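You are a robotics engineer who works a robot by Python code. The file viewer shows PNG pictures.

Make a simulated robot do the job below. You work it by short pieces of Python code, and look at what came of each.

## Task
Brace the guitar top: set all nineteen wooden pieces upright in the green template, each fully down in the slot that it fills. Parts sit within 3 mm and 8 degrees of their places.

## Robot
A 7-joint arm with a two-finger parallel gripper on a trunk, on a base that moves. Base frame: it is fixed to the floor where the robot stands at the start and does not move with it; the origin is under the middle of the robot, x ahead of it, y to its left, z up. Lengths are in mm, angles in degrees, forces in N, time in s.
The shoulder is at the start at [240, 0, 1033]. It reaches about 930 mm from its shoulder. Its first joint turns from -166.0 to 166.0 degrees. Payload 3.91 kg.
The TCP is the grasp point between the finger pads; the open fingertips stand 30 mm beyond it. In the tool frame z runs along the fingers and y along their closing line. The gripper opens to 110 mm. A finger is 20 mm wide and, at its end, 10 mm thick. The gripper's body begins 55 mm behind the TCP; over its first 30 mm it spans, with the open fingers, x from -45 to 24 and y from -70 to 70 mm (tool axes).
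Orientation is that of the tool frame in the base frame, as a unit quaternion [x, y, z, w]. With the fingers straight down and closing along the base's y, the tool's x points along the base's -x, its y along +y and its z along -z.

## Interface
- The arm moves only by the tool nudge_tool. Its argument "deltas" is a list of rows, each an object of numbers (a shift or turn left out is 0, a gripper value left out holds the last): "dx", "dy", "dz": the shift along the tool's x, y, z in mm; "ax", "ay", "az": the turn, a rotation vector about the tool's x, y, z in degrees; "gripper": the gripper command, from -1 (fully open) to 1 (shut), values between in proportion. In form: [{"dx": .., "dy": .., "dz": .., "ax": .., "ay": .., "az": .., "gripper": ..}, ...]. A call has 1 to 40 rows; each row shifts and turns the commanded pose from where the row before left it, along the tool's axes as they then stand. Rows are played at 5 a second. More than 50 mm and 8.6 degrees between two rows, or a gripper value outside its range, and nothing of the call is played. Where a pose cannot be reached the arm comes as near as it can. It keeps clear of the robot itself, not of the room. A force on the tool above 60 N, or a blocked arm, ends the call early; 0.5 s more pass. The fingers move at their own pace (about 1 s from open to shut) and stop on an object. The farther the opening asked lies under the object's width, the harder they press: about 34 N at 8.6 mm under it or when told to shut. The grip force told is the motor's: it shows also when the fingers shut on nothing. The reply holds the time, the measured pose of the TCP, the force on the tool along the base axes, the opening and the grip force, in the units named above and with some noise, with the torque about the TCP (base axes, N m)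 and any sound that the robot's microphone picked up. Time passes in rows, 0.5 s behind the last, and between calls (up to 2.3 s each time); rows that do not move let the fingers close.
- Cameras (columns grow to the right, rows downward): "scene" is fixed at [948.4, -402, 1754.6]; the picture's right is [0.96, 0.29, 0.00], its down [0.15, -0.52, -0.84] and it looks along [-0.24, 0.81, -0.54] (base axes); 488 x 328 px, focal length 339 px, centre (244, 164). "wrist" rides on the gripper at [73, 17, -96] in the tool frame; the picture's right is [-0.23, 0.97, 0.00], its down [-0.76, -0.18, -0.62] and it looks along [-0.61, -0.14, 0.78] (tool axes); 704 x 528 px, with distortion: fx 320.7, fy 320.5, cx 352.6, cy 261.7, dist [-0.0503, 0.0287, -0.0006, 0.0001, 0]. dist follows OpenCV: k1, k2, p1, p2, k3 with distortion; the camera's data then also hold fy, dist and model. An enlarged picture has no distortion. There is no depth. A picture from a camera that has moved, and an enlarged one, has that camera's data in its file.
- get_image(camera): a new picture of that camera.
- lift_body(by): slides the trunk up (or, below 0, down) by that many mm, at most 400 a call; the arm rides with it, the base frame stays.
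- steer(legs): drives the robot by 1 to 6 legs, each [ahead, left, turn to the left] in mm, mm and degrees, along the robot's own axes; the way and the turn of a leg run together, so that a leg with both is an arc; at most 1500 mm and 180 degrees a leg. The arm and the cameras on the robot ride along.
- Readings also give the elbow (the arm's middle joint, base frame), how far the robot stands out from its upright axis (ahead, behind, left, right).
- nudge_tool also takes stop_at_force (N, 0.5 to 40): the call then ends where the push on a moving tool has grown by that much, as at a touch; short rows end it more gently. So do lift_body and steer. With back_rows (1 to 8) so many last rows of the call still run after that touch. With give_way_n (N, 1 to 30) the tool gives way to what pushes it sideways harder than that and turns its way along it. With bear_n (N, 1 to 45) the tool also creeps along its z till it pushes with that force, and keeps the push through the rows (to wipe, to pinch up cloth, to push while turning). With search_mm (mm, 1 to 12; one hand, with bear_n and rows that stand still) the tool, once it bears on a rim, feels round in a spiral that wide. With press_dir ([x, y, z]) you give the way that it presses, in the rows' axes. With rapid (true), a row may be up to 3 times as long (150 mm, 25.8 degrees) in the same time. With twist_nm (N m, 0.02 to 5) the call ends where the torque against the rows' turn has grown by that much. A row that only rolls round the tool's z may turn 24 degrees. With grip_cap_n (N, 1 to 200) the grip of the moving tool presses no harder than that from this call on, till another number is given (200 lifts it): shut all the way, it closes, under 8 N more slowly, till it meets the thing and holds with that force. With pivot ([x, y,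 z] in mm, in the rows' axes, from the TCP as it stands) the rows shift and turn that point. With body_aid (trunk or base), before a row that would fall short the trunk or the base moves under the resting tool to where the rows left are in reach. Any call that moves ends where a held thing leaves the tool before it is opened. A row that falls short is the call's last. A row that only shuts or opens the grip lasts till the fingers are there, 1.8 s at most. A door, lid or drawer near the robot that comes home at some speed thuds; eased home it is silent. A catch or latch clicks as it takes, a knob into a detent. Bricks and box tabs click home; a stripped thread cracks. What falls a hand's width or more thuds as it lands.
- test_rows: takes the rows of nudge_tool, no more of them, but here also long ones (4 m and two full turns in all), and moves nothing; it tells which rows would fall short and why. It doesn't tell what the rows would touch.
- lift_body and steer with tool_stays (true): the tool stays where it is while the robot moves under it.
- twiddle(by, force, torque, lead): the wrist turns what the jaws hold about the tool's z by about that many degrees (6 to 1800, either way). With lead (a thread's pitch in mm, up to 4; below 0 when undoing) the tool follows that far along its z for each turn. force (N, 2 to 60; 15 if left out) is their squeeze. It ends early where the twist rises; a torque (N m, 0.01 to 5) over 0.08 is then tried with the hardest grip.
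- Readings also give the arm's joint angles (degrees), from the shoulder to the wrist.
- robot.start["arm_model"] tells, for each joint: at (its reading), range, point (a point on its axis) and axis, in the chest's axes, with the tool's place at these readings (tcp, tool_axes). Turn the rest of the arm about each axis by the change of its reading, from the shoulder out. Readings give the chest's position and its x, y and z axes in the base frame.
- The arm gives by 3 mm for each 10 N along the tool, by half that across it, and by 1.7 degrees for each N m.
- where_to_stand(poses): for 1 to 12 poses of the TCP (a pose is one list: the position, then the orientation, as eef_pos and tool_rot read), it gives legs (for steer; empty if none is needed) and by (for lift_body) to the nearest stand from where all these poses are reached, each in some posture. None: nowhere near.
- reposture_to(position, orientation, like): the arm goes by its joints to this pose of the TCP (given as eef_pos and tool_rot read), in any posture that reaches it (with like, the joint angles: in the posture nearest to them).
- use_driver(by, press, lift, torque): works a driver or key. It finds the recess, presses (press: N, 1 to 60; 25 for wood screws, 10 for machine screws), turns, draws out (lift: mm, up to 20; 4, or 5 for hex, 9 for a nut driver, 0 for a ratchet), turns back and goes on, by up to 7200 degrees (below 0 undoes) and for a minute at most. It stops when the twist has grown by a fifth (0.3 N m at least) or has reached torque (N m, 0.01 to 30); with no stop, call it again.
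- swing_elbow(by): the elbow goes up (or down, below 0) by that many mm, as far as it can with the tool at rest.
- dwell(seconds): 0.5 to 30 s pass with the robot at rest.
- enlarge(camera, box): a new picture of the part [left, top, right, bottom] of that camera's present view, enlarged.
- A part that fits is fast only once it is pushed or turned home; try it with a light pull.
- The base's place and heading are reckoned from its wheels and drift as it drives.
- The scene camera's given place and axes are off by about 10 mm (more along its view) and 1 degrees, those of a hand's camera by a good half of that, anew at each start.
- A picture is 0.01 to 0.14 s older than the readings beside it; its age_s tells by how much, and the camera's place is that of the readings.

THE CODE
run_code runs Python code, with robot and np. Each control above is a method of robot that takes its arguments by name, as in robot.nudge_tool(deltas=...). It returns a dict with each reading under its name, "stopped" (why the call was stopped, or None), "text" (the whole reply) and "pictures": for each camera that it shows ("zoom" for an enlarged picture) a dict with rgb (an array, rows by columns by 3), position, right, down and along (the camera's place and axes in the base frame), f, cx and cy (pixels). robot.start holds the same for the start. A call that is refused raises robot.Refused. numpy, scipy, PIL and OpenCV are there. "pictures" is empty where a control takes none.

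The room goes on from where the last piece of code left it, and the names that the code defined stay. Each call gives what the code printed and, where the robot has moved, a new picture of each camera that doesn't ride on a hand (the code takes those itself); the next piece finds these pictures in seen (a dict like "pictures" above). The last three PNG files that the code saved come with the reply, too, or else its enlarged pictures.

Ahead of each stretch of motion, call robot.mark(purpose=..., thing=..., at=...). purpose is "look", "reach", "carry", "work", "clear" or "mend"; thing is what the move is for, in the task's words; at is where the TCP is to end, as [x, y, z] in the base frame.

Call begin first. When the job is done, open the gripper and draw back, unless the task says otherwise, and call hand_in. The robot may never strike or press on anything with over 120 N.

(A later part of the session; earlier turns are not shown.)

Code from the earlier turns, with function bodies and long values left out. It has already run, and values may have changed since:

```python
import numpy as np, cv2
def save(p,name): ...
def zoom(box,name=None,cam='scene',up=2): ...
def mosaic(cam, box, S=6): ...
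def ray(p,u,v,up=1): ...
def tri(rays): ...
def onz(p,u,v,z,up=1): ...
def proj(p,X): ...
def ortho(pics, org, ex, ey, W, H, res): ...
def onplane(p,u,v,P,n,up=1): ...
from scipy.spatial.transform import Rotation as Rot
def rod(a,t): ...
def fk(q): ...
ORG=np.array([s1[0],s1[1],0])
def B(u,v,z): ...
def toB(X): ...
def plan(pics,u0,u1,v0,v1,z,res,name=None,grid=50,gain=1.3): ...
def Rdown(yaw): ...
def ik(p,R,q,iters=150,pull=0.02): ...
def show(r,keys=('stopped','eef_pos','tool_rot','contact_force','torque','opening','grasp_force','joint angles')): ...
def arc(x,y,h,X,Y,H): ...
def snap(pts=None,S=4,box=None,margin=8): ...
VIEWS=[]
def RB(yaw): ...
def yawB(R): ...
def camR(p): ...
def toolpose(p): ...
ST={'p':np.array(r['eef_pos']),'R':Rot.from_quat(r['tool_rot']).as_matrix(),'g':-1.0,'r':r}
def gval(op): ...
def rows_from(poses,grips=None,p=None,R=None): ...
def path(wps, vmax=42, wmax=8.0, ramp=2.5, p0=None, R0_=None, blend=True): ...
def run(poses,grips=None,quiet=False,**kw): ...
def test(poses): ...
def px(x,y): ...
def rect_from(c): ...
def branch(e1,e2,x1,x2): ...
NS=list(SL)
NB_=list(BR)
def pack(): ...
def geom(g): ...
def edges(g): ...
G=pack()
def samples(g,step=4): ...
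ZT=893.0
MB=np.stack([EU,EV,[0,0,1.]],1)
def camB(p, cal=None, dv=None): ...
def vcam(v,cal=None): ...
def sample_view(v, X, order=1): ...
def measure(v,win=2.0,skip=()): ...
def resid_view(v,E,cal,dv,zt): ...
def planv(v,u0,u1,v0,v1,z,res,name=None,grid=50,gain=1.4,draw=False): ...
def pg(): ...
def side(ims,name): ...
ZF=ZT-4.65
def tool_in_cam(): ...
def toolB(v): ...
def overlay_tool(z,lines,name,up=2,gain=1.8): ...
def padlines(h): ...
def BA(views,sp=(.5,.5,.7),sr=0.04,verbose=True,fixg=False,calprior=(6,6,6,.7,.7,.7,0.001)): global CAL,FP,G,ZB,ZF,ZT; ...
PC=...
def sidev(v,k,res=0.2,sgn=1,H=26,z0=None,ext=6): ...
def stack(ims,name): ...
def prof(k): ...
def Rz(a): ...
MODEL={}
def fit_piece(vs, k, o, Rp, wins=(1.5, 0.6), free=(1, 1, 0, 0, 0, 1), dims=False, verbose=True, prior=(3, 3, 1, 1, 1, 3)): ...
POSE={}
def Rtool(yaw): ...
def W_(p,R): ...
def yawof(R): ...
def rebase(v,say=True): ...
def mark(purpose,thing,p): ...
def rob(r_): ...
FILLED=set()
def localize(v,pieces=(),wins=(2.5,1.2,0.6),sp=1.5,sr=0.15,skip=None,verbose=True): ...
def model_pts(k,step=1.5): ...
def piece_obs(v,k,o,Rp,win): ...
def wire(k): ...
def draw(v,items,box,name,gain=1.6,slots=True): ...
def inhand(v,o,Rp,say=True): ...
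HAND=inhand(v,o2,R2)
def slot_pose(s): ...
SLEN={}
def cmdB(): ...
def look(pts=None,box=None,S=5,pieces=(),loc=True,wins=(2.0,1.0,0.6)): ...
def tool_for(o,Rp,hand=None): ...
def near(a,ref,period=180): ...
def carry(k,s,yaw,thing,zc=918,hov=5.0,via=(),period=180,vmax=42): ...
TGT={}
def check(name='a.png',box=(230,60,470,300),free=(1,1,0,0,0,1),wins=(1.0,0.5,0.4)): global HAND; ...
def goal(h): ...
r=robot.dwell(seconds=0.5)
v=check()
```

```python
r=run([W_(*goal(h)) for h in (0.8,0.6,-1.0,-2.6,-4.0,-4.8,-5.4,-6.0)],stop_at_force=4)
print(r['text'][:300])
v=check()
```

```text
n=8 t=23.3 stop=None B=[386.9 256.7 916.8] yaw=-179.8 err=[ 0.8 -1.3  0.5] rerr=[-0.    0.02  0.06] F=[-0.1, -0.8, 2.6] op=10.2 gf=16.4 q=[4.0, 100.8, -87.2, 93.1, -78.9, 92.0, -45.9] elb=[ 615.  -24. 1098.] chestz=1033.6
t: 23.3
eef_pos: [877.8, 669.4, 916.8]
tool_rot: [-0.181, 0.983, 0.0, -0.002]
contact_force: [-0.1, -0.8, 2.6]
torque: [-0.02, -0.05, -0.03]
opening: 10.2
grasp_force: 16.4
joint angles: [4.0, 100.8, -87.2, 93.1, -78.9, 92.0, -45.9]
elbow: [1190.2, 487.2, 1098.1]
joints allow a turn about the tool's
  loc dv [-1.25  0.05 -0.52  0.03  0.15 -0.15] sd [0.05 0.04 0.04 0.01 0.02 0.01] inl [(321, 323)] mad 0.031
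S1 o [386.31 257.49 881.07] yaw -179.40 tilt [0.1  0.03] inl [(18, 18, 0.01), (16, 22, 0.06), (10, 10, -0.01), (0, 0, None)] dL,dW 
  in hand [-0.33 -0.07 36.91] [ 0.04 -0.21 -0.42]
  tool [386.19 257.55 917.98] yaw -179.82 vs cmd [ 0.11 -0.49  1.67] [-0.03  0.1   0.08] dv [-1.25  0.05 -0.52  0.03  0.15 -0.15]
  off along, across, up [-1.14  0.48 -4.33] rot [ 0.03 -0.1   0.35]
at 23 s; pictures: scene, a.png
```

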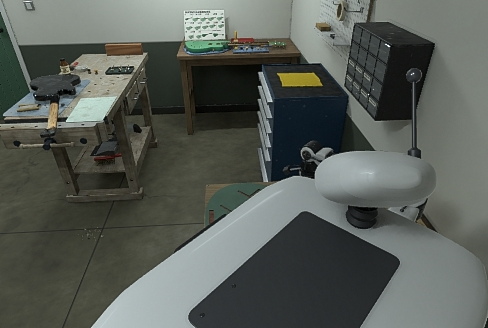

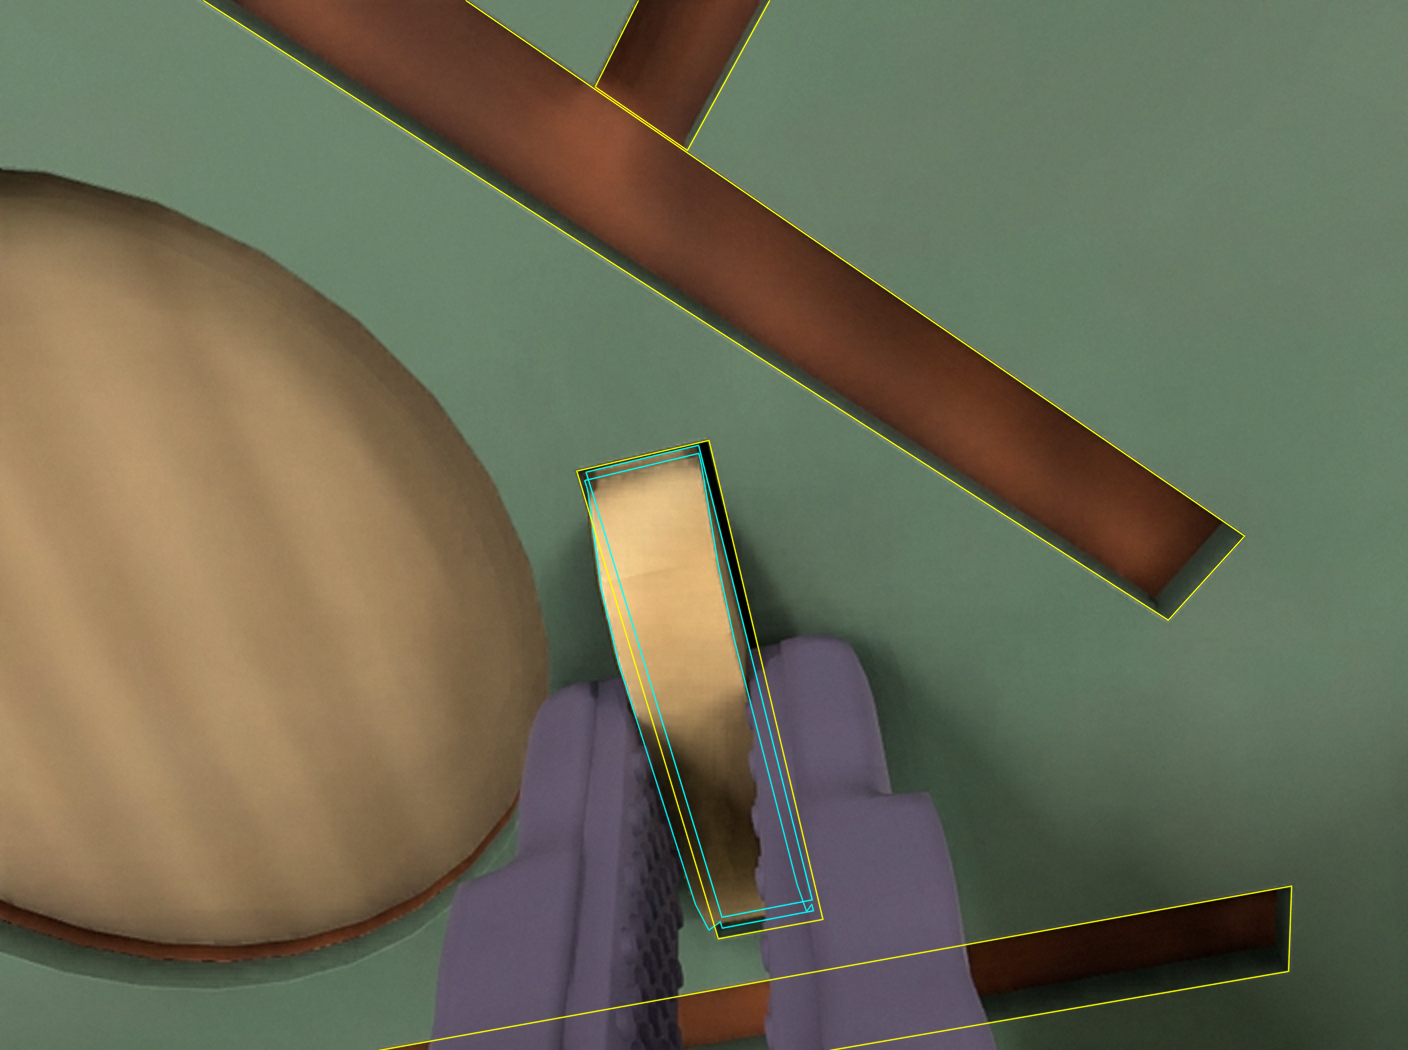

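```python
ST['p']=ST['p']+MB@np.array([-0.11,0.49,-1.67])
DONE={}
def release(extra=8,rise=28,name='a.png',box=(230,40,470,280)):
    k=TGT['k']; p,R=cmdB(); mark('clear',TGT['thing'],p+[0,0,rise])
    ps=[(ST['p'],ST['R'])]+path([W_(p+[0,0,rise],R)],vmax=16,ramp=1.5)
    r=run(ps,grips=[gval(PC[k][4]+extra)]+[None]*len(ps))
    FILLED.add(TGT['s']) if k[0] not in 'X' else None
    v=look(); rebase(v)
    o,Rp=fit_piece(v,k,np.r_[TGT['c'],ZF],Rz(TGT['a']),wins=(1.2,0.6),free=(1,1,0,0,0,1),verbose=False) if False else fit_seated(v,k,TGT['c'],TGT['a'])
    DONE[k]=(TGT['s'],o,Rp); draw(v,[(k,o,Rp)],box,name); return v
def seated_model(k):
    P,N,T,K=model_pts(k) if k not in MODEL else MODEL[k]
    return P,N,T,K
_piece_obs=piece_obs
def fit_seated(vs,k,c,a,free=(1,1,1,0,0,1),wins=(1.3,0.6,0.4)):
    global piece_obs
    def po(v,k,o,Rp,win):
        ob,(P,N,T,K),C=_piece_obs(v,k,o,Rp,win); i=ob[:,0].astype(int)
        c_=Rp.T@(C-o); lat=((c_-P[i])*N[i]).sum(1); hid=(ZT-ZF-P[i,2])*np.maximum(lat,0)/c_[2]>0.3
        return ob[(P[i,2]>0.5)&~hid],(P,N,T,K),C
    piece_obs=po
    try: o,Rp=fit_piece(vs,k,np.r_[c,ZF],Rz(a),wins=wins,free=free,prior=(1,1,2,1,1,1))
    finally: piece_obs=_piece_obs
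    Rs=Rz(a); print('  seated: along, across, above floor',(Rs.T@(o-np.r_[c,ZF])).round(2),'rot',np.degrees(Rot.from_matrix(Rs.T@Rp).as_rotvec()).round(2))
    return o,Rp
v=release()
# gripper body width from the wrist picture
c_,Rc_=tool_in_cam(); bb=v['base']
for uv in [(80,408),(640,328)]:
    xy=cv2.undistortPoints(np.array([[uv]],float),np.array([[bb['f'],0,bb['cx']],[0,bb['fy'],bb['cy']],[0,0,1]]),bb['dist'])[0,0]
    d=Rc_@np.r_[xy,1]; print(c_+d*(-55-c_[2])/d[2], c_+d*(24-c_[0])/d[0])
save(v['base'],'b.png')
```

```text
n=5 t=25.1 stop=None B=[386.  258.8 942.5] yaw=-179.8 err=[-0.   0.7 -1.8] rerr=[ 0.06 -0.07 -0.02] F=[-0.6, 0.4, 0.3] op=19.0 gf=0.1 q=[3.9, 102.7, -85.3, 92.0, -77.0, 94.0, -46.3] elb=[ 613.  -27. 1117.] chestz=1033.5
  loc dv [ 0.72 -0.45  1.88  0.05  0.08 -0.02] sd [0.06 0.05 0.04 0.01 0.02 0.01] inl [(328, 330)] mad 0.029
  tool [386.44 257.34 943.86] yaw -179.85 vs cmd [ 0.36 -0.7  -0.45] [-0.02 -0.05 -0.03] dv [ 0.72 -0.45  1.88  0.05  0.08 -0.02]
S1 o [385.56 257.4  880.71] yaw -179.67 tilt [0. 0.] inl [(32, 32, 0.0), (0, 0, None), (0, 0, None), (8, 8, 0.01)] dL,dW 
  seated: along, across, above floor [-0.39  0.56 -0.04] rot [0.   0.   0.08]
[ 23.48473436 -54.09010202 -55.        ] [ 24.         -53.38070953 -55.33753372]
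[ 23.29568169  53.33310603 -55.        ] [ 24.          52.80848608 -55.45965745]
at 25 s; pictures: scene, a.png, b.png
```

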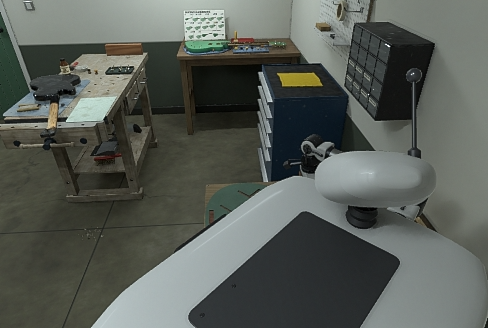

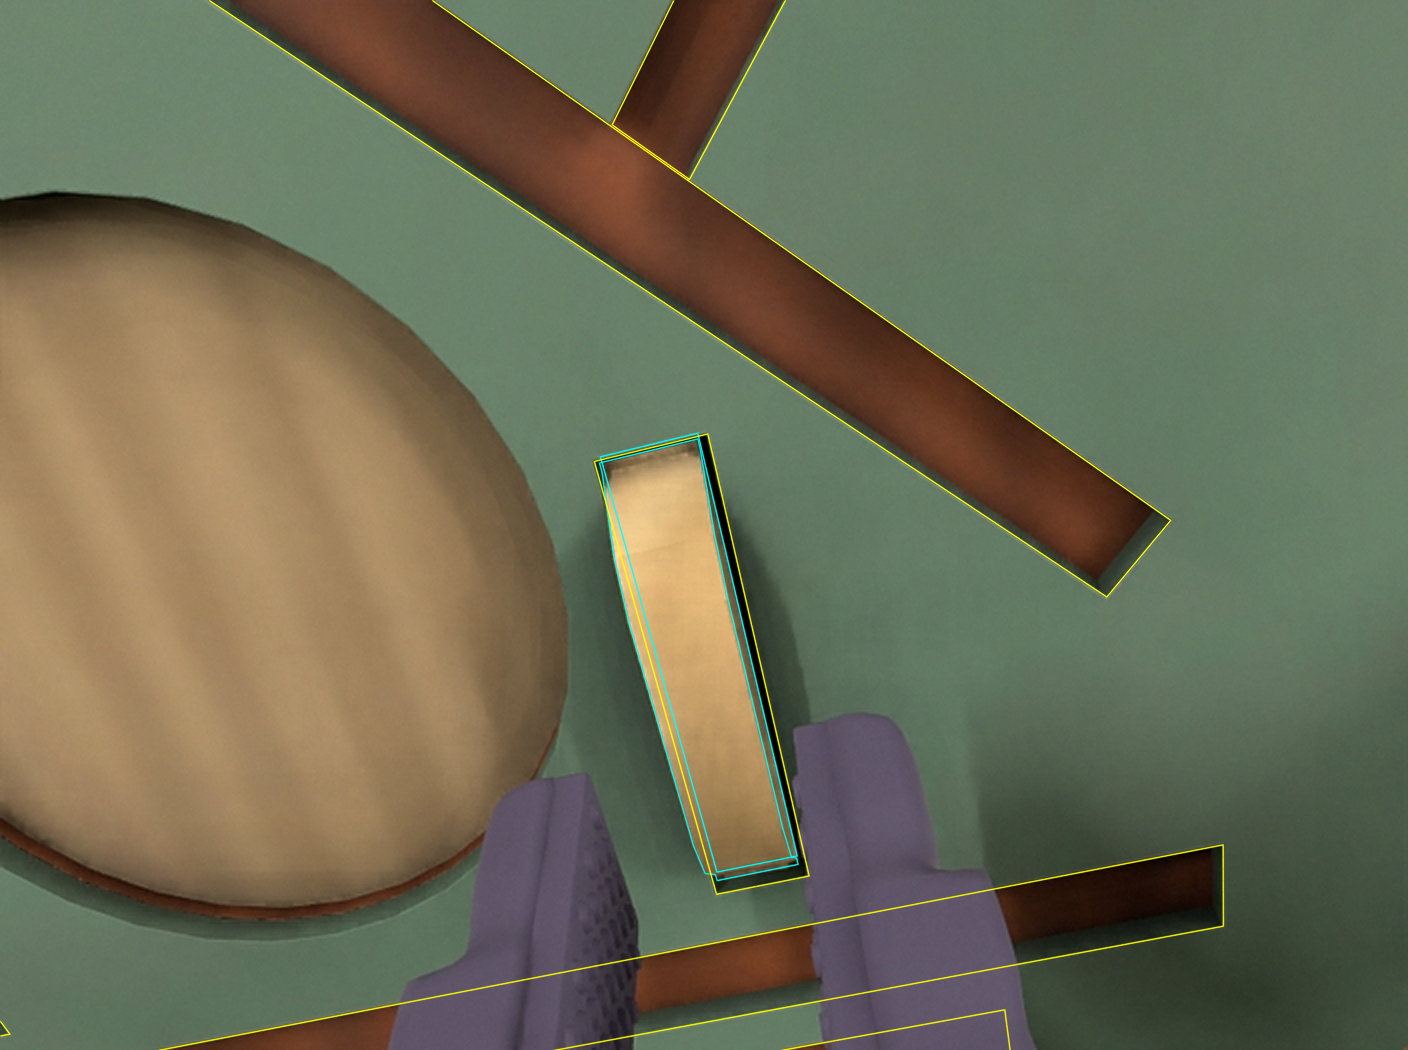

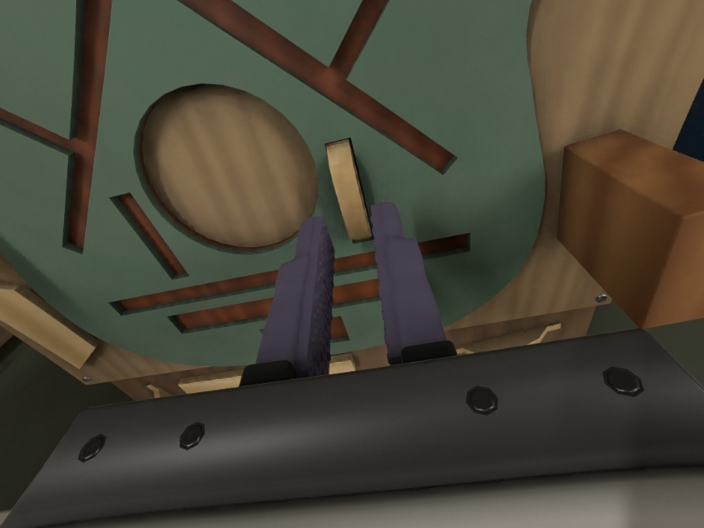

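```python
ONBENCH=set(PC)-{'S1'}
def grasp_pose(k,yaw,off=0,GH=6.6,lat=0):
    o,Rp=POSE[k]; a=near(yawof(Rp),yaw,SYM.get(k,180)); Rq=Rz(a)
    return o+Rq@np.array([off,lat,0])+[0,0,30+GH],Rtool(a)
SYM={}
def approach(k,thing,yaw,off=0,GH=6.6,lat=0,op=None,hov=0,zt=950,via=(),turn=None,go=True,pose=None):
    pg_,Rg=grasp_pose(k,yaw,off,GH,lat) if pose is None else pose; p0,R0_=cmdB(); op=PC[k][4]+14 if op is None else op
    GR.update(k=k,thing=thing,yaw=yaw,off=off,GH=GH,lat=lat)
    mark('reach',thing,pg_)
    y0=yawof(R0_); dy=(yawof(Rg)-y0+180)%360-180
    if turn is not None: dy=near(dy,turn,360)
    pe=pg_+[0,0,hov]
    pts=[p0[:2]]+[np.array(q[:2],float) for q in via]+[pe[:2]]; cum=np.r_[0,np.cumsum([np.linalg.norm(pts[i+1]-pts[i]) for i in range(len(pts)-1)])]
    d1=(pts[-1]-pts[-2])/np.linalg.norm(pts[-1]-pts[-2]); wp=[]
    for i,q in enumerate(via): wp.append((np.r_[q[:2],q[2] if len(q)>2 else zt],Rtool(y0+dy*cum[i+1]/cum[-1])))
    if not via: wp.append((np.r_[(p0[:2]+pe[:2])/2,max(zt,p0[2])],Rtool(y0+dy*0.5)))
    wp+=[(np.r_[pe[:2]-d1*14,max(zt-6,pg_[2]+34)],Rtool(y0+dy*0.98))]
    if hov<16: wp.append((pg_+[0,0,20],Rg))
    wp.append((pe,Rg))
    ps=path([W_(*w) for w in wp]); tx=test(ps)
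    if 'every row' not in tx or not go: print(tx); return None
    return run(ps,grips=[gval(op)]*len(ps))
GR={}
def landmarks(v,excl=()):
    C,R=vcam(v) if 'dv' in v else camB(v['base'])
    return [k for k in ONBENCH if k not in excl]
def close(cap=16,guard=False):
    k=GR['k']; pg_,Rg=grasp_pose(k,GR['yaw'],GR['off'],GR['GH'],GR['lat']); p0,_=cmdB()
    if np.linalg.norm(p0-pg_)>0.6:
        ps=path([W_(pg_,Rg)],vmax=10,ramp=1.2)
        r=run(ps,stop_at_force=4) if guard else run(ps)
        if r['stopped']: return r
    return run([(ST['p'],ST['R'])],grips=[1.0],grip_cap_n=cap)
def held(name='a.png',box=(230,0,500,290),wins=(1.5,0.6,0.4),marks=None):
    global HAND
    k=GR['k']; ONBENCH.discard(k); v=look(pieces=list(ONBENCH) if marks is None else marks,wins=(2.5,1.2,0.6)); rebase(v)
    pt,Rt=toolB(v); o,Rp=POSE[k]; a=yawof(Rt); Rq=Rz(a); d=Rq.T@(o-pt); o0=pt+Rq@np.array([d[0],0,d[2]])
    print('  by survey: x in hand %.2f, was off sideways %.2f'%(d[0],-d[1]))
    o,Rp=fit_piece(v,k,o0,Rq,wins=wins); HAND=inhand(v,o,Rp); draw(v,[(k,o,Rp)],box,name,slots=False); return v
r=approach('POP','flat wide brace',90,off=20,GH=3.0,hov=12,op=30)
v=look(pieces=list(ONBENCH)); rebase(v); save(v['base'],'b.png')
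r=robot.dwell(seconds=0.5)
v=look(pieces=list(ONBENCH)); rebase(v)
```

```text
n=15 t=28.3 stop=None B=[554.7 155.2 904.5] yaw=90.2 err=[-0.8 -0.9 -0.8] rerr=[ 0.54 -0.23 -0.05] F=[-0.1, 1.1, 0.4] op=30.1 gf=0.1 q=[32.9, 106.0, -89.9, 108.4, -75.4, 85.1, 29.4] elb=[ 701. -178. 1129.] chestz=1030.7
  loc dv [-0.37 -0.76  0.56  0.02 -0.07 -0.06] sd [0.02 0.03 0.02 0.01 0.   0.01] inl [(207, 207), (172, 187), (346, 347), (2, 5), (244, 244), (52, 62), (279, 279)] mad 0.045
  tool [554.36 156.35 906.09] yaw 90.20 vs cmd [-1.09  0.25  0.81] [ 0.41 -0.58 -0.09] dv [-0.37 -0.76  0.56  0.02 -0.07 -0.06]
  loc dv [-0.52 -0.77  0.53  0.04 -0.07 -0.05] sd [0.02 0.03 0.02 0.01 0.   0.01] inl [(207, 207), (173, 187), (347, 347), (2, 5), (244, 244), (56, 65), (278, 279)] mad 0.045
  tool [553.96 156.52 906.41] yaw 90.30 vs cmd [-0.4   0.17  0.33] [0.04 0.   0.1 ] dv [-0.52 -0.77  0.53  0.04 -0.07 -0.05]
at 29 s; pictures: scene, b.png
```

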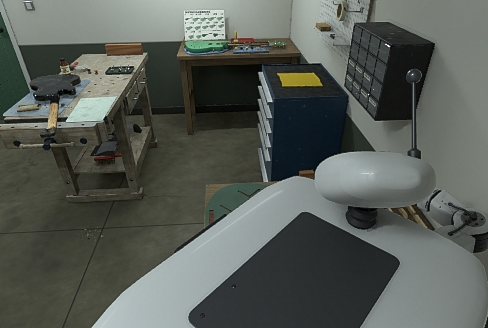

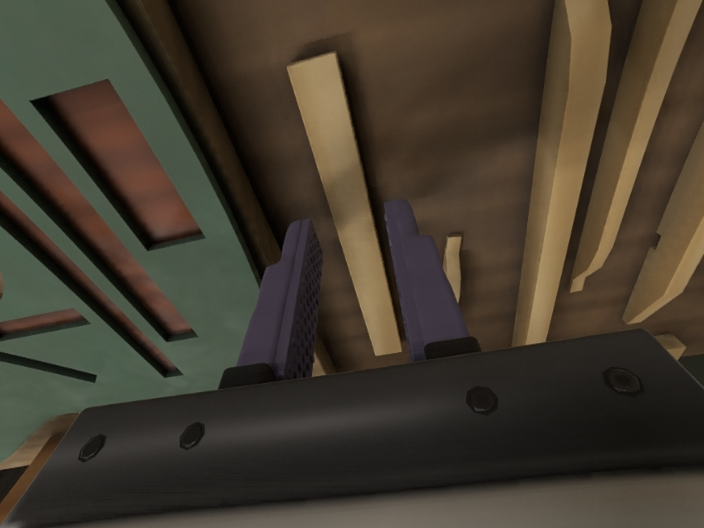

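```python
r=close(cap=16,guard=True)
v=held()
```

```text
n=3 t=29.9 stop=None B=[555.4 156.4 891.5] yaw=90.2 err=[-0.1  0.3 -1.8] rerr=[-0.16 -0.03 -0.05] F=[0.3, -0.1, 0.5] op=30.1 gf=0.0 q=[32.6, 104.9, -91.1, 108.1, -76.1, 84.4, 29.0] elb=[ 701. -172. 1123.] chestz=1030.7
n=1 t=31.6 stop=None B=[555.1 155.7 891.4] yaw=90.3 err=[-0.4 -0.4 -1.9] rerr=[-0.15  0.38  0.04] F=[0.9, -0.2, 0.3] op=17.2 gf=16.5 q=[32.8, 104.7, -91.0, 108.0, -75.9, 84.4, 28.7] elb=[ 700. -175. 1123.] chestz=1030.7
  loc dv [-0.51  1.26 -0.21 -0.04 -0.07  0.01] sd [0.03 0.04 0.02 0.01 0.01 0.01] inl [(160, 160), (99, 107), (296, 305), (121, 126), (252, 257)] mad 0.053
  tool [556.23 157.07 893.07] yaw 90.32 vs cmd [ 0.78  0.97 -0.2 ] [0.02 0.35 0.03] dv [-0.51  1.26 -0.21 -0.04 -0.07  0.01]
  by survey: x in hand -20.96, was off sideways -0.80
POP o [556.07 136.05 860.27] yaw 90.25 tilt [0. 0.] inl [(98, 103, 0.0), (38, 38, -0.0), (10, 10, 0.0), (0, 0, None)] dL,dW 
  in hand [-21.03  -0.08  32.79] [-0.35 -0.03  0.07]
at 32 s; pictures: scene, a.png
```

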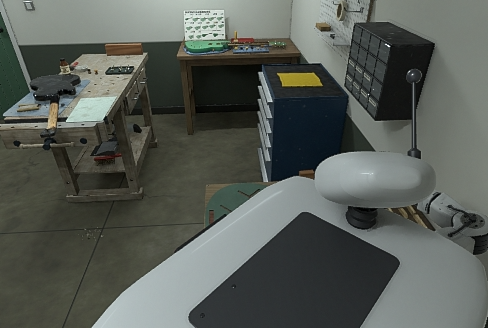

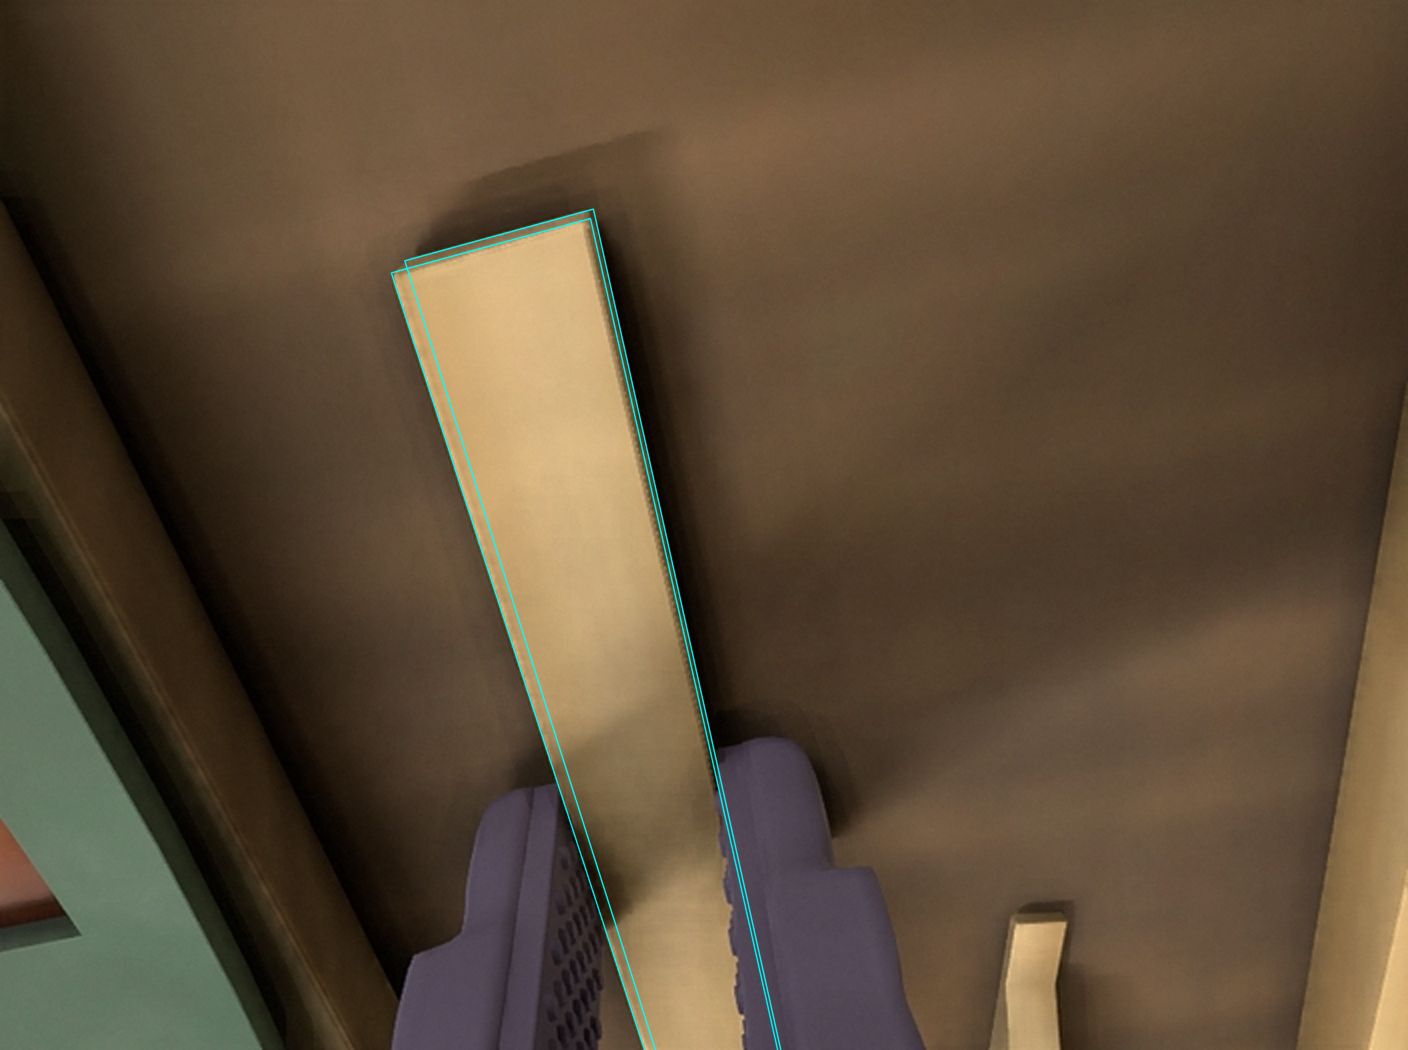

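```python
def settle(s=0.5):
    ST['r']=robot.dwell(seconds=s); return ST['r']
def carry(k,s,yaw,thing,zc=918,hov=3.0,via=(),period=180,vmax=42,turn=None,go=True,drop=16):
    c,a=slot_pose(s) if isinstance(s,str) else s; a=near(a,yaw,period); TGT.update(k=k,s=s,c=c,a=a,thing=thing)
    p0,R0_=cmdB(); t,Rh=HAND
    ph,Rhv=tool_for([c[0],c[1],ZT+hov],Rz(a)); zt=zc+t[2]
    mark('carry',thing,tool_for([c[0],c[1],ZF],Rz(a))[0])
    y0=yawof(R0_); y1=yawof(Rhv); dy=(y1-y0+180)%360-180
    if turn is not None: dy=near(dy,turn,360)
    pts=[p0[:2]]+[np.array(q[:2],float) for q in via]+[ph[:2]]; cum=np.r_[0,np.cumsum([np.linalg.norm(pts[i+1]-pts[i]) for i in range(len(pts)-1)])]
    d0=(pts[1]-pts[0])/np.linalg.norm(pts[1]-pts[0]); d1=(pts[-1]-pts[-2])/np.linalg.norm(pts[-1]-pts[-2])
    wp=[(np.r_[p0[:2],p0[2]+min(24,(zt-p0[2])*0.55)],R0_),(np.r_[p0[:2]+d0*12,zt-4],Rtool(y0+dy*0.02))]
    for i,q in enumerate(via): wp.append((np.r_[q[:2],(q[2]+t[2]) if len(q)>2 else zt+4],Rtool(y0+dy*cum[i+1]/cum[-1])))
    if not via: wp.append((np.r_[(p0[:2]+ph[:2])/2,zt+6],Rtool(y0+dy*0.5)))
    wp+=[(np.r_[ph[:2]-d1*10,max(zt-2,ph[2]+drop+8)],Rtool(y0+dy*0.99)),(ph+[0,0,drop],Rhv)]
    ps=path([W_(*w) for w in wp],vmax=vmax)
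    ps=ps+[W_(ph+[0,0,drop*f],Rhv) for f in (0.6,0.25,0.06,0,0,0)]
    tx=test(ps)
    if 'every row' not in tx or not go: print(tx); return None
    return run(ps)
ERR={}
def check(name='a.png',box=(230,0,500,290),free=(1,1,0,0,0,1),wins=(1.0,0.5,0.4),fit=True):
    global HAND
    v=look(); k=TGT['k']; pt,Rt=toolB(v); t,Rh=HAND; o,Rp=pt+Rt@t,Rt@Rh
    if fit: o,Rp=fit_piece(v,k,o,Rp,wins=wins,free=free); HAND=inhand(v,o,Rp)
    rebase(v)
    Rs=Rz(TGT['a']); e=Rs.T@(o-np.r_[TGT['c'],ZT]); rv=np.degrees(Rot.from_matrix(Rs.T@Rp).as_rotvec()); L,W=PC[k][3:5]
    ends=e[1]+np.array([1,-1])*L/2*np.radians(rv[2]); al=abs(e[0])+W/2*abs(np.radians(rv[2]))
    ERR.update(e=e,rv=rv,worst=max(al,np.abs(ends).max()))
    print('  off along, across, up',e.round(2),'rot',rv.round(2),'across at ends',ends.round(2),'WORST %.2f'%ERR['worst'])
    if name: draw(v,[(k,o,Rp)],box,name)
    return v
r=carry('POP','pop',90,'flat wide brace',zc=905,drop=10)
v=check()
```

```text
n=13 t=34.3 stop=None B=[451.6 222.2 920.3] yaw=90.2 err=[-0.7 -0.2 -0.9] rerr=[-0.28 -0.08 -0.09] F=[-1.1, 0.3, -0.6] op=17.1 gf=16.1 q=[15.2, 107.6, -91.2, 99.6, -72.5, 86.0, 38.0] elb=[ 650.  -81. 1139.] chestz=1030.7
  loc dv [ 0.28 -1.42  0.51 -0.01 -0.06 -0.04] sd [0.03 0.06 0.04 0.02 0.01 0.01] inl [(313, 314)] mad 0.034
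POP o [452.4  201.18 888.36] yaw 90.23 tilt [-0.12 -0.08] inl [(95, 97, 0.0), (37, 37, 0.01), (10, 10, -0.0), (0, 0, None)] dL,dW 
  in hand [-21.02  -0.07  32.79] [-0.35 -0.03  0.06]
  tool [452.52 222.26 921.12] yaw 90.29 vs cmd [ 0.13 -0.16 -0.08] [-0.12 -0.08 -0.04] dv [ 0.28 -1.42  0.51 -0.01 -0.06 -0.04]
  off along, across, up [-0.22 -0.17  2.97] rot [-0.08  0.12 -0.03] across at ends [-0.21 -0.13] WORST 0.22
at 34 s; pictures: scene, a.png
```

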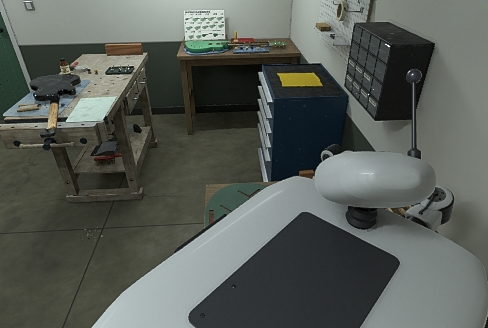

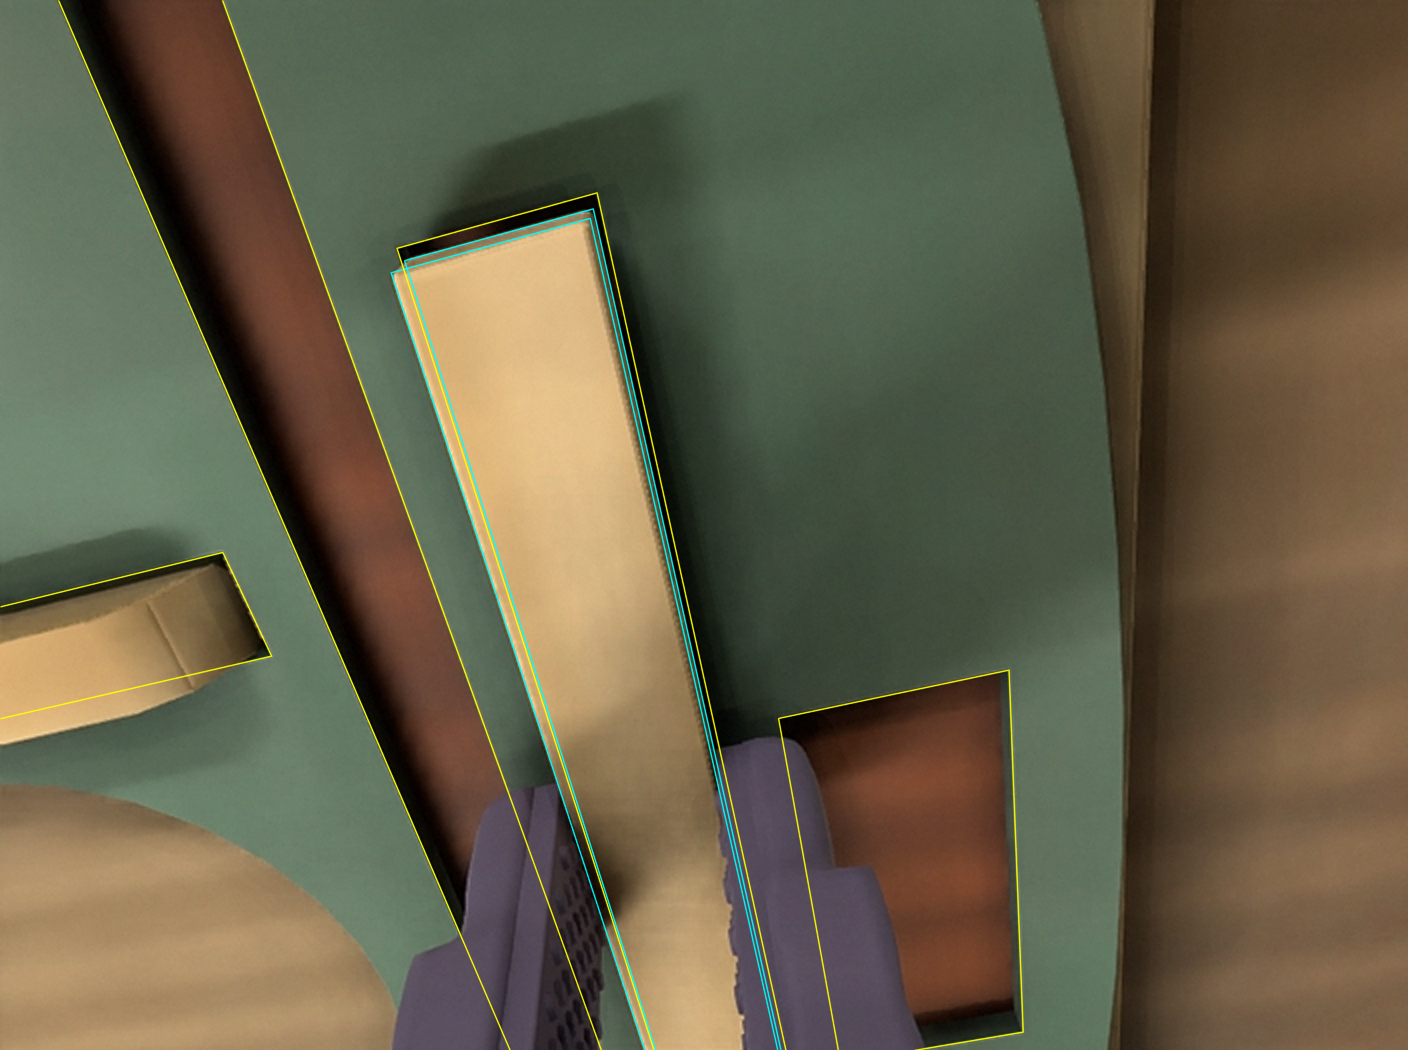

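```python
def insert(hend=-5.9,force=4,name='a.png',box=(230,0,500,290)):
    h0=ERR['e'][2]; hs=[]
    if ERR['worst']>0.3 and h0<2.2: hs.append(h0)
    h=h0
    while h>hend+1e-6:
        h=max(hend,h-(1.8 if h>hend+2.6 else 0.9)); hs.append(h)
    r=run([W_(*goal(h)) for h in hs],stop_at_force=force)
    keep=(ST['p'].copy(),ST['R'].copy())
    v=check(name,box,fit=False)
    if not r['stopped']: ST['p'],ST['R']=keep
    return v
v=insert(hend=-2.6,force=3)
```

```text
n=5 t=36.0 stop=stopped in row 5: the force on the tool changed by as much as was asked; the commanded pose now lies on the row's line, as far along as the tool got B=[452.5 220.4 916.6] yaw=90.2 err=[ 0.1 -2.   1. ] rerr=[-0.28 -0.08 -0.08] F=[0.7, 0.0, 0.4] op=17.1 gf=16.5 q=[15.2, 107.3, -91.6, 99.8, -72.9, 85.6, 38.1] elb=[ 651.  -80. 1139.] chestz=1030.7
  loc dv [ 1.08 -0.23  1.28  0.04 -0.04 -0.08] sd [0.03 0.05 0.04 0.02 0.01 0.01] inl [(290, 292)] mad 0.032
  tool [452.4  222.09 916.68] yaw 90.30 vs cmd [-0.05  1.68  0.08] [ 0.17 -0.11  0.06] dv [ 1.08 -0.23  1.28  0.04 -0.04 -0.08]
  off along, across, up [-0.38 -0.06 -1.47] rot [-0.09  0.12 -0.02] across at ends [-0.09 -0.03] WORST 0.39
at 36 s; pictures: scene, a.png
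```

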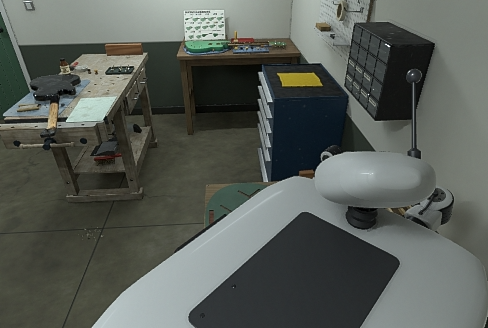

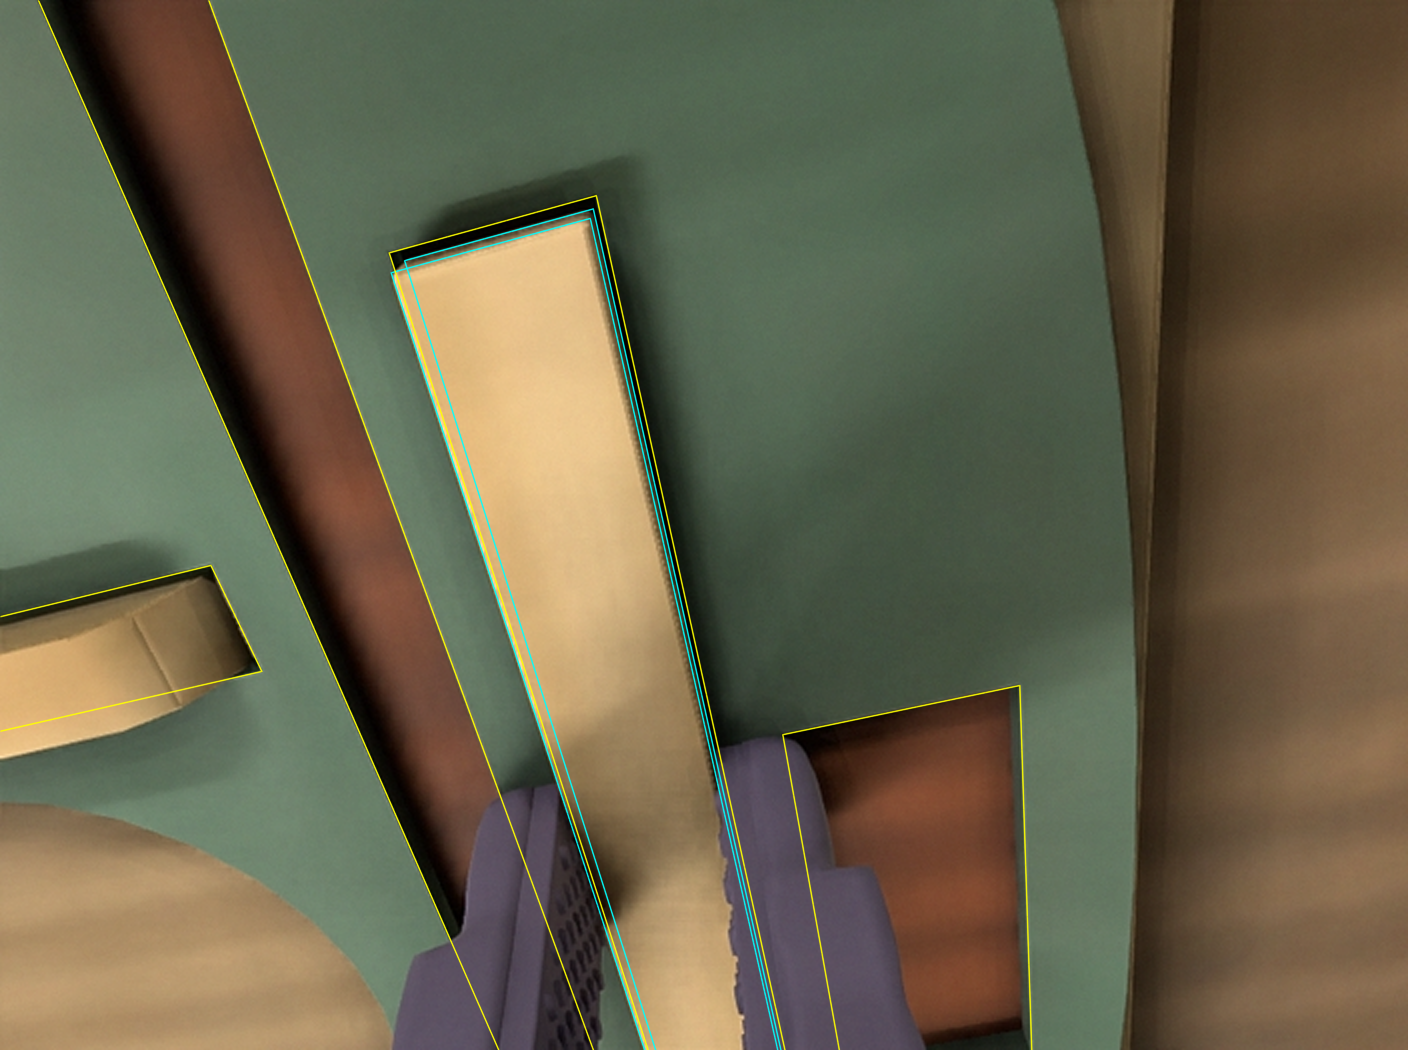

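```python
v=release(box=(230,0,530,380))
fit_seated(v,'POP',TGT['c'],TGT['a'],free=(1,1,1,0,1,1))
```

```text
n=5 t=37.7 stop=None B=[451.7 219.9 944.5] yaw=90.2 err=[-0.7 -2.2 -0.2] rerr=[-0.13  0.14 -0.06] F=[0.1, -0.7, 0.6] op=26.2 gf=0.2 q=[15.4, 109.2, -89.3, 98.7, -70.6, 87.7, 37.5] elb=[ 647.  -84. 1152.] chestz=1030.7
  loc dv [-0.7  -0.65 -0.25  0.09 -0.04  0.06] sd [0.02 0.04 0.03 0.01 0.01 0.01] inl [(445, 445)] mad 0.031
  tool [452.29 221.57 944.38] yaw 90.31 vs cmd [-0.11 -0.52 -0.3 ] [ 0.06 -0.01  0.01] dv [-0.7  -0.65 -0.25  0.09 -0.04  0.06]
POP o [452.2  201.31 881.25] yaw 90.29 tilt [0. 0.] inl [(112, 112, 0.0), (0, 0, None), (0, 0, None), (10, 10, -0.0)] dL,dW 
  seated: along, across, above floor [-0.09  0.03  0.5 ] rot [0.   0.   0.03]
POP o [452.15 201.37 880.95] yaw 90.33 tilt [-0.25  0.  ] inl [(112, 112, -0.0), (0, 0, None), (0, 0, None), (10, 10, 0.0)] dL,dW 
  seated: along, across, above floor [-0.03  0.08  0.21] rot [-0.    0.25  0.07]
at 38 s; pictures: scene, a.png
```

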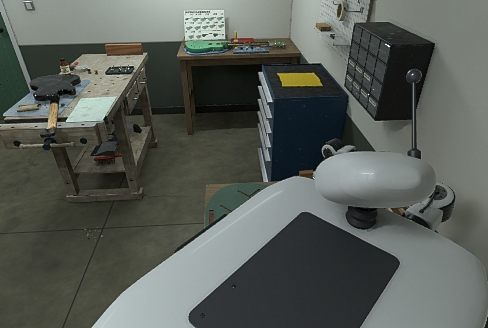

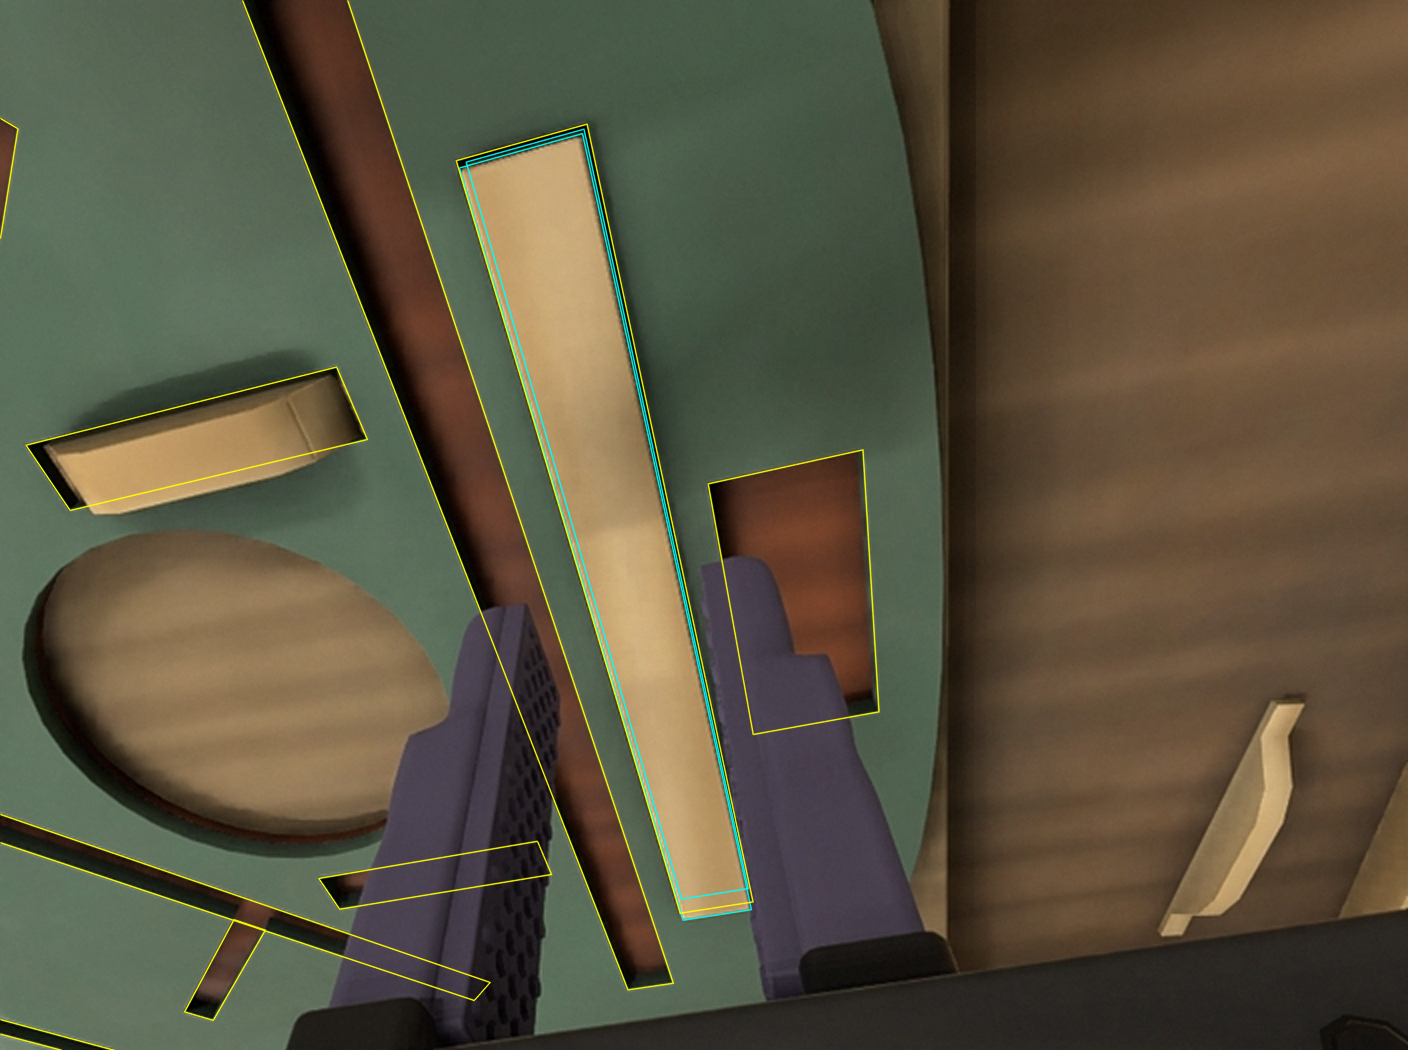

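```python
def grip(cap=16): return run([(ST['p'],ST['R'])],grips=[1.0],grip_cap_n=cap)
r=approach('F4','long finger brace',90,GH=7.2,zt=940)
r=grip()
v=held('b.png')
assert abs(r['opening']-PC['F4'][4])<2
r=carry('F4','fSl',135,'long finger brace',zc=912)
v=check()
```

```text
n=8 t=39.7 stop=None B=[593.4  87.6 895.6] yaw=81.1 err=[-1.7  1.6 -1.9] rerr=[-0.02  0.16  0.01] F=[0.0, 0.2, -0.6] op=20.6 gf=0.1 q=[45.8, 106.3, -89.4, 116.7, -74.9, 83.1, 33.7] elb=[ 713. -253. 1133.] chestz=1030.7
n=1 t=41.4 stop=None B=[593.4  87.6 895.7] yaw=81.1 err=[-1.7  1.6 -1.8] rerr=[-0.02  0.16  0.01] F=[0.0, -0.1, 0.6] op=6.0 gf=31.8 q=[45.8, 106.3, -89.4, 116.7, -74.9, 83.1, 33.7] elb=[ 713. -253. 1133.] chestz=1030.7
  loc dv [ 0.03  0.26 -0.43 -0.14 -0.14 -0.05] sd [0.05 0.09 0.05 0.03 0.01 0.02] inl [(17, 17), (157, 157), (295, 304), (13, 16), (122, 132)] mad 0.045
  tool [594.22  88.75 896.04] yaw 81.07 vs cmd [-0.9   2.7  -1.43] [0.03 0.19 0.02] dv [ 0.03  0.26 -0.43 -0.14 -0.14 -0.05]
  by survey: x in hand -2.52, was off sideways 1.31
F4 o [593.58  86.3  860.27] yaw 81.10 tilt [0. 0.] inl [(32, 34, 0.02), (29, 36, 0.05), (10, 10, -0.0), (0, 0, None)] dL,dW 
  in hand [-2.52 -0.14 35.77] [-0.19 -0.   -0.03]
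n=18 t=45.1 stop=None B=[238.8 107.7 925. ] yaw=135.1 err=[-0.5 -2.   0.8] rerr=[ 0.17 -0.08 -0.19] F=[-0.4, 0.5, 0.0] op=6.3 gf=18.1 q=[-1.2, 108.1, -84.7, 120.0, -71.6, 85.3, 31.0] elb=[ 581.  -13. 1146.] chestz=1032.9
  loc dv [ 1.53  0.39 -0.27  0.11 -0.07  0.04] sd [0.02 0.05 0.03 0.02 0.01 0.01] inl [(376, 377)] mad 0.039
F4 o [241.52 106.1  889.92] yaw 134.99 tilt [ 0.06 -0.06] inl [(34, 34, 0.03), (29, 35, 0.05), (10, 10, -0.0), (0, 0, None)] dL,dW 
  in hand [-2.51 -0.13 35.77] [-0.19 -0.   -0.02]
  tool [239.92 107.99 925.69] yaw 134.98 vs cmd [ 0.57 -1.7   1.53] [ 0.09 -0.   -0.28] dv [ 1.53  0.39 -0.27  0.11 -0.07  0.04]
  off along, across, up [-1.55  0.77  4.53] rot [-0.06 -0.06 -0.29] across at ends [0.53 1.  ] WORST 1.57
at 45 s; pictures: scene, b.png, a.png
```

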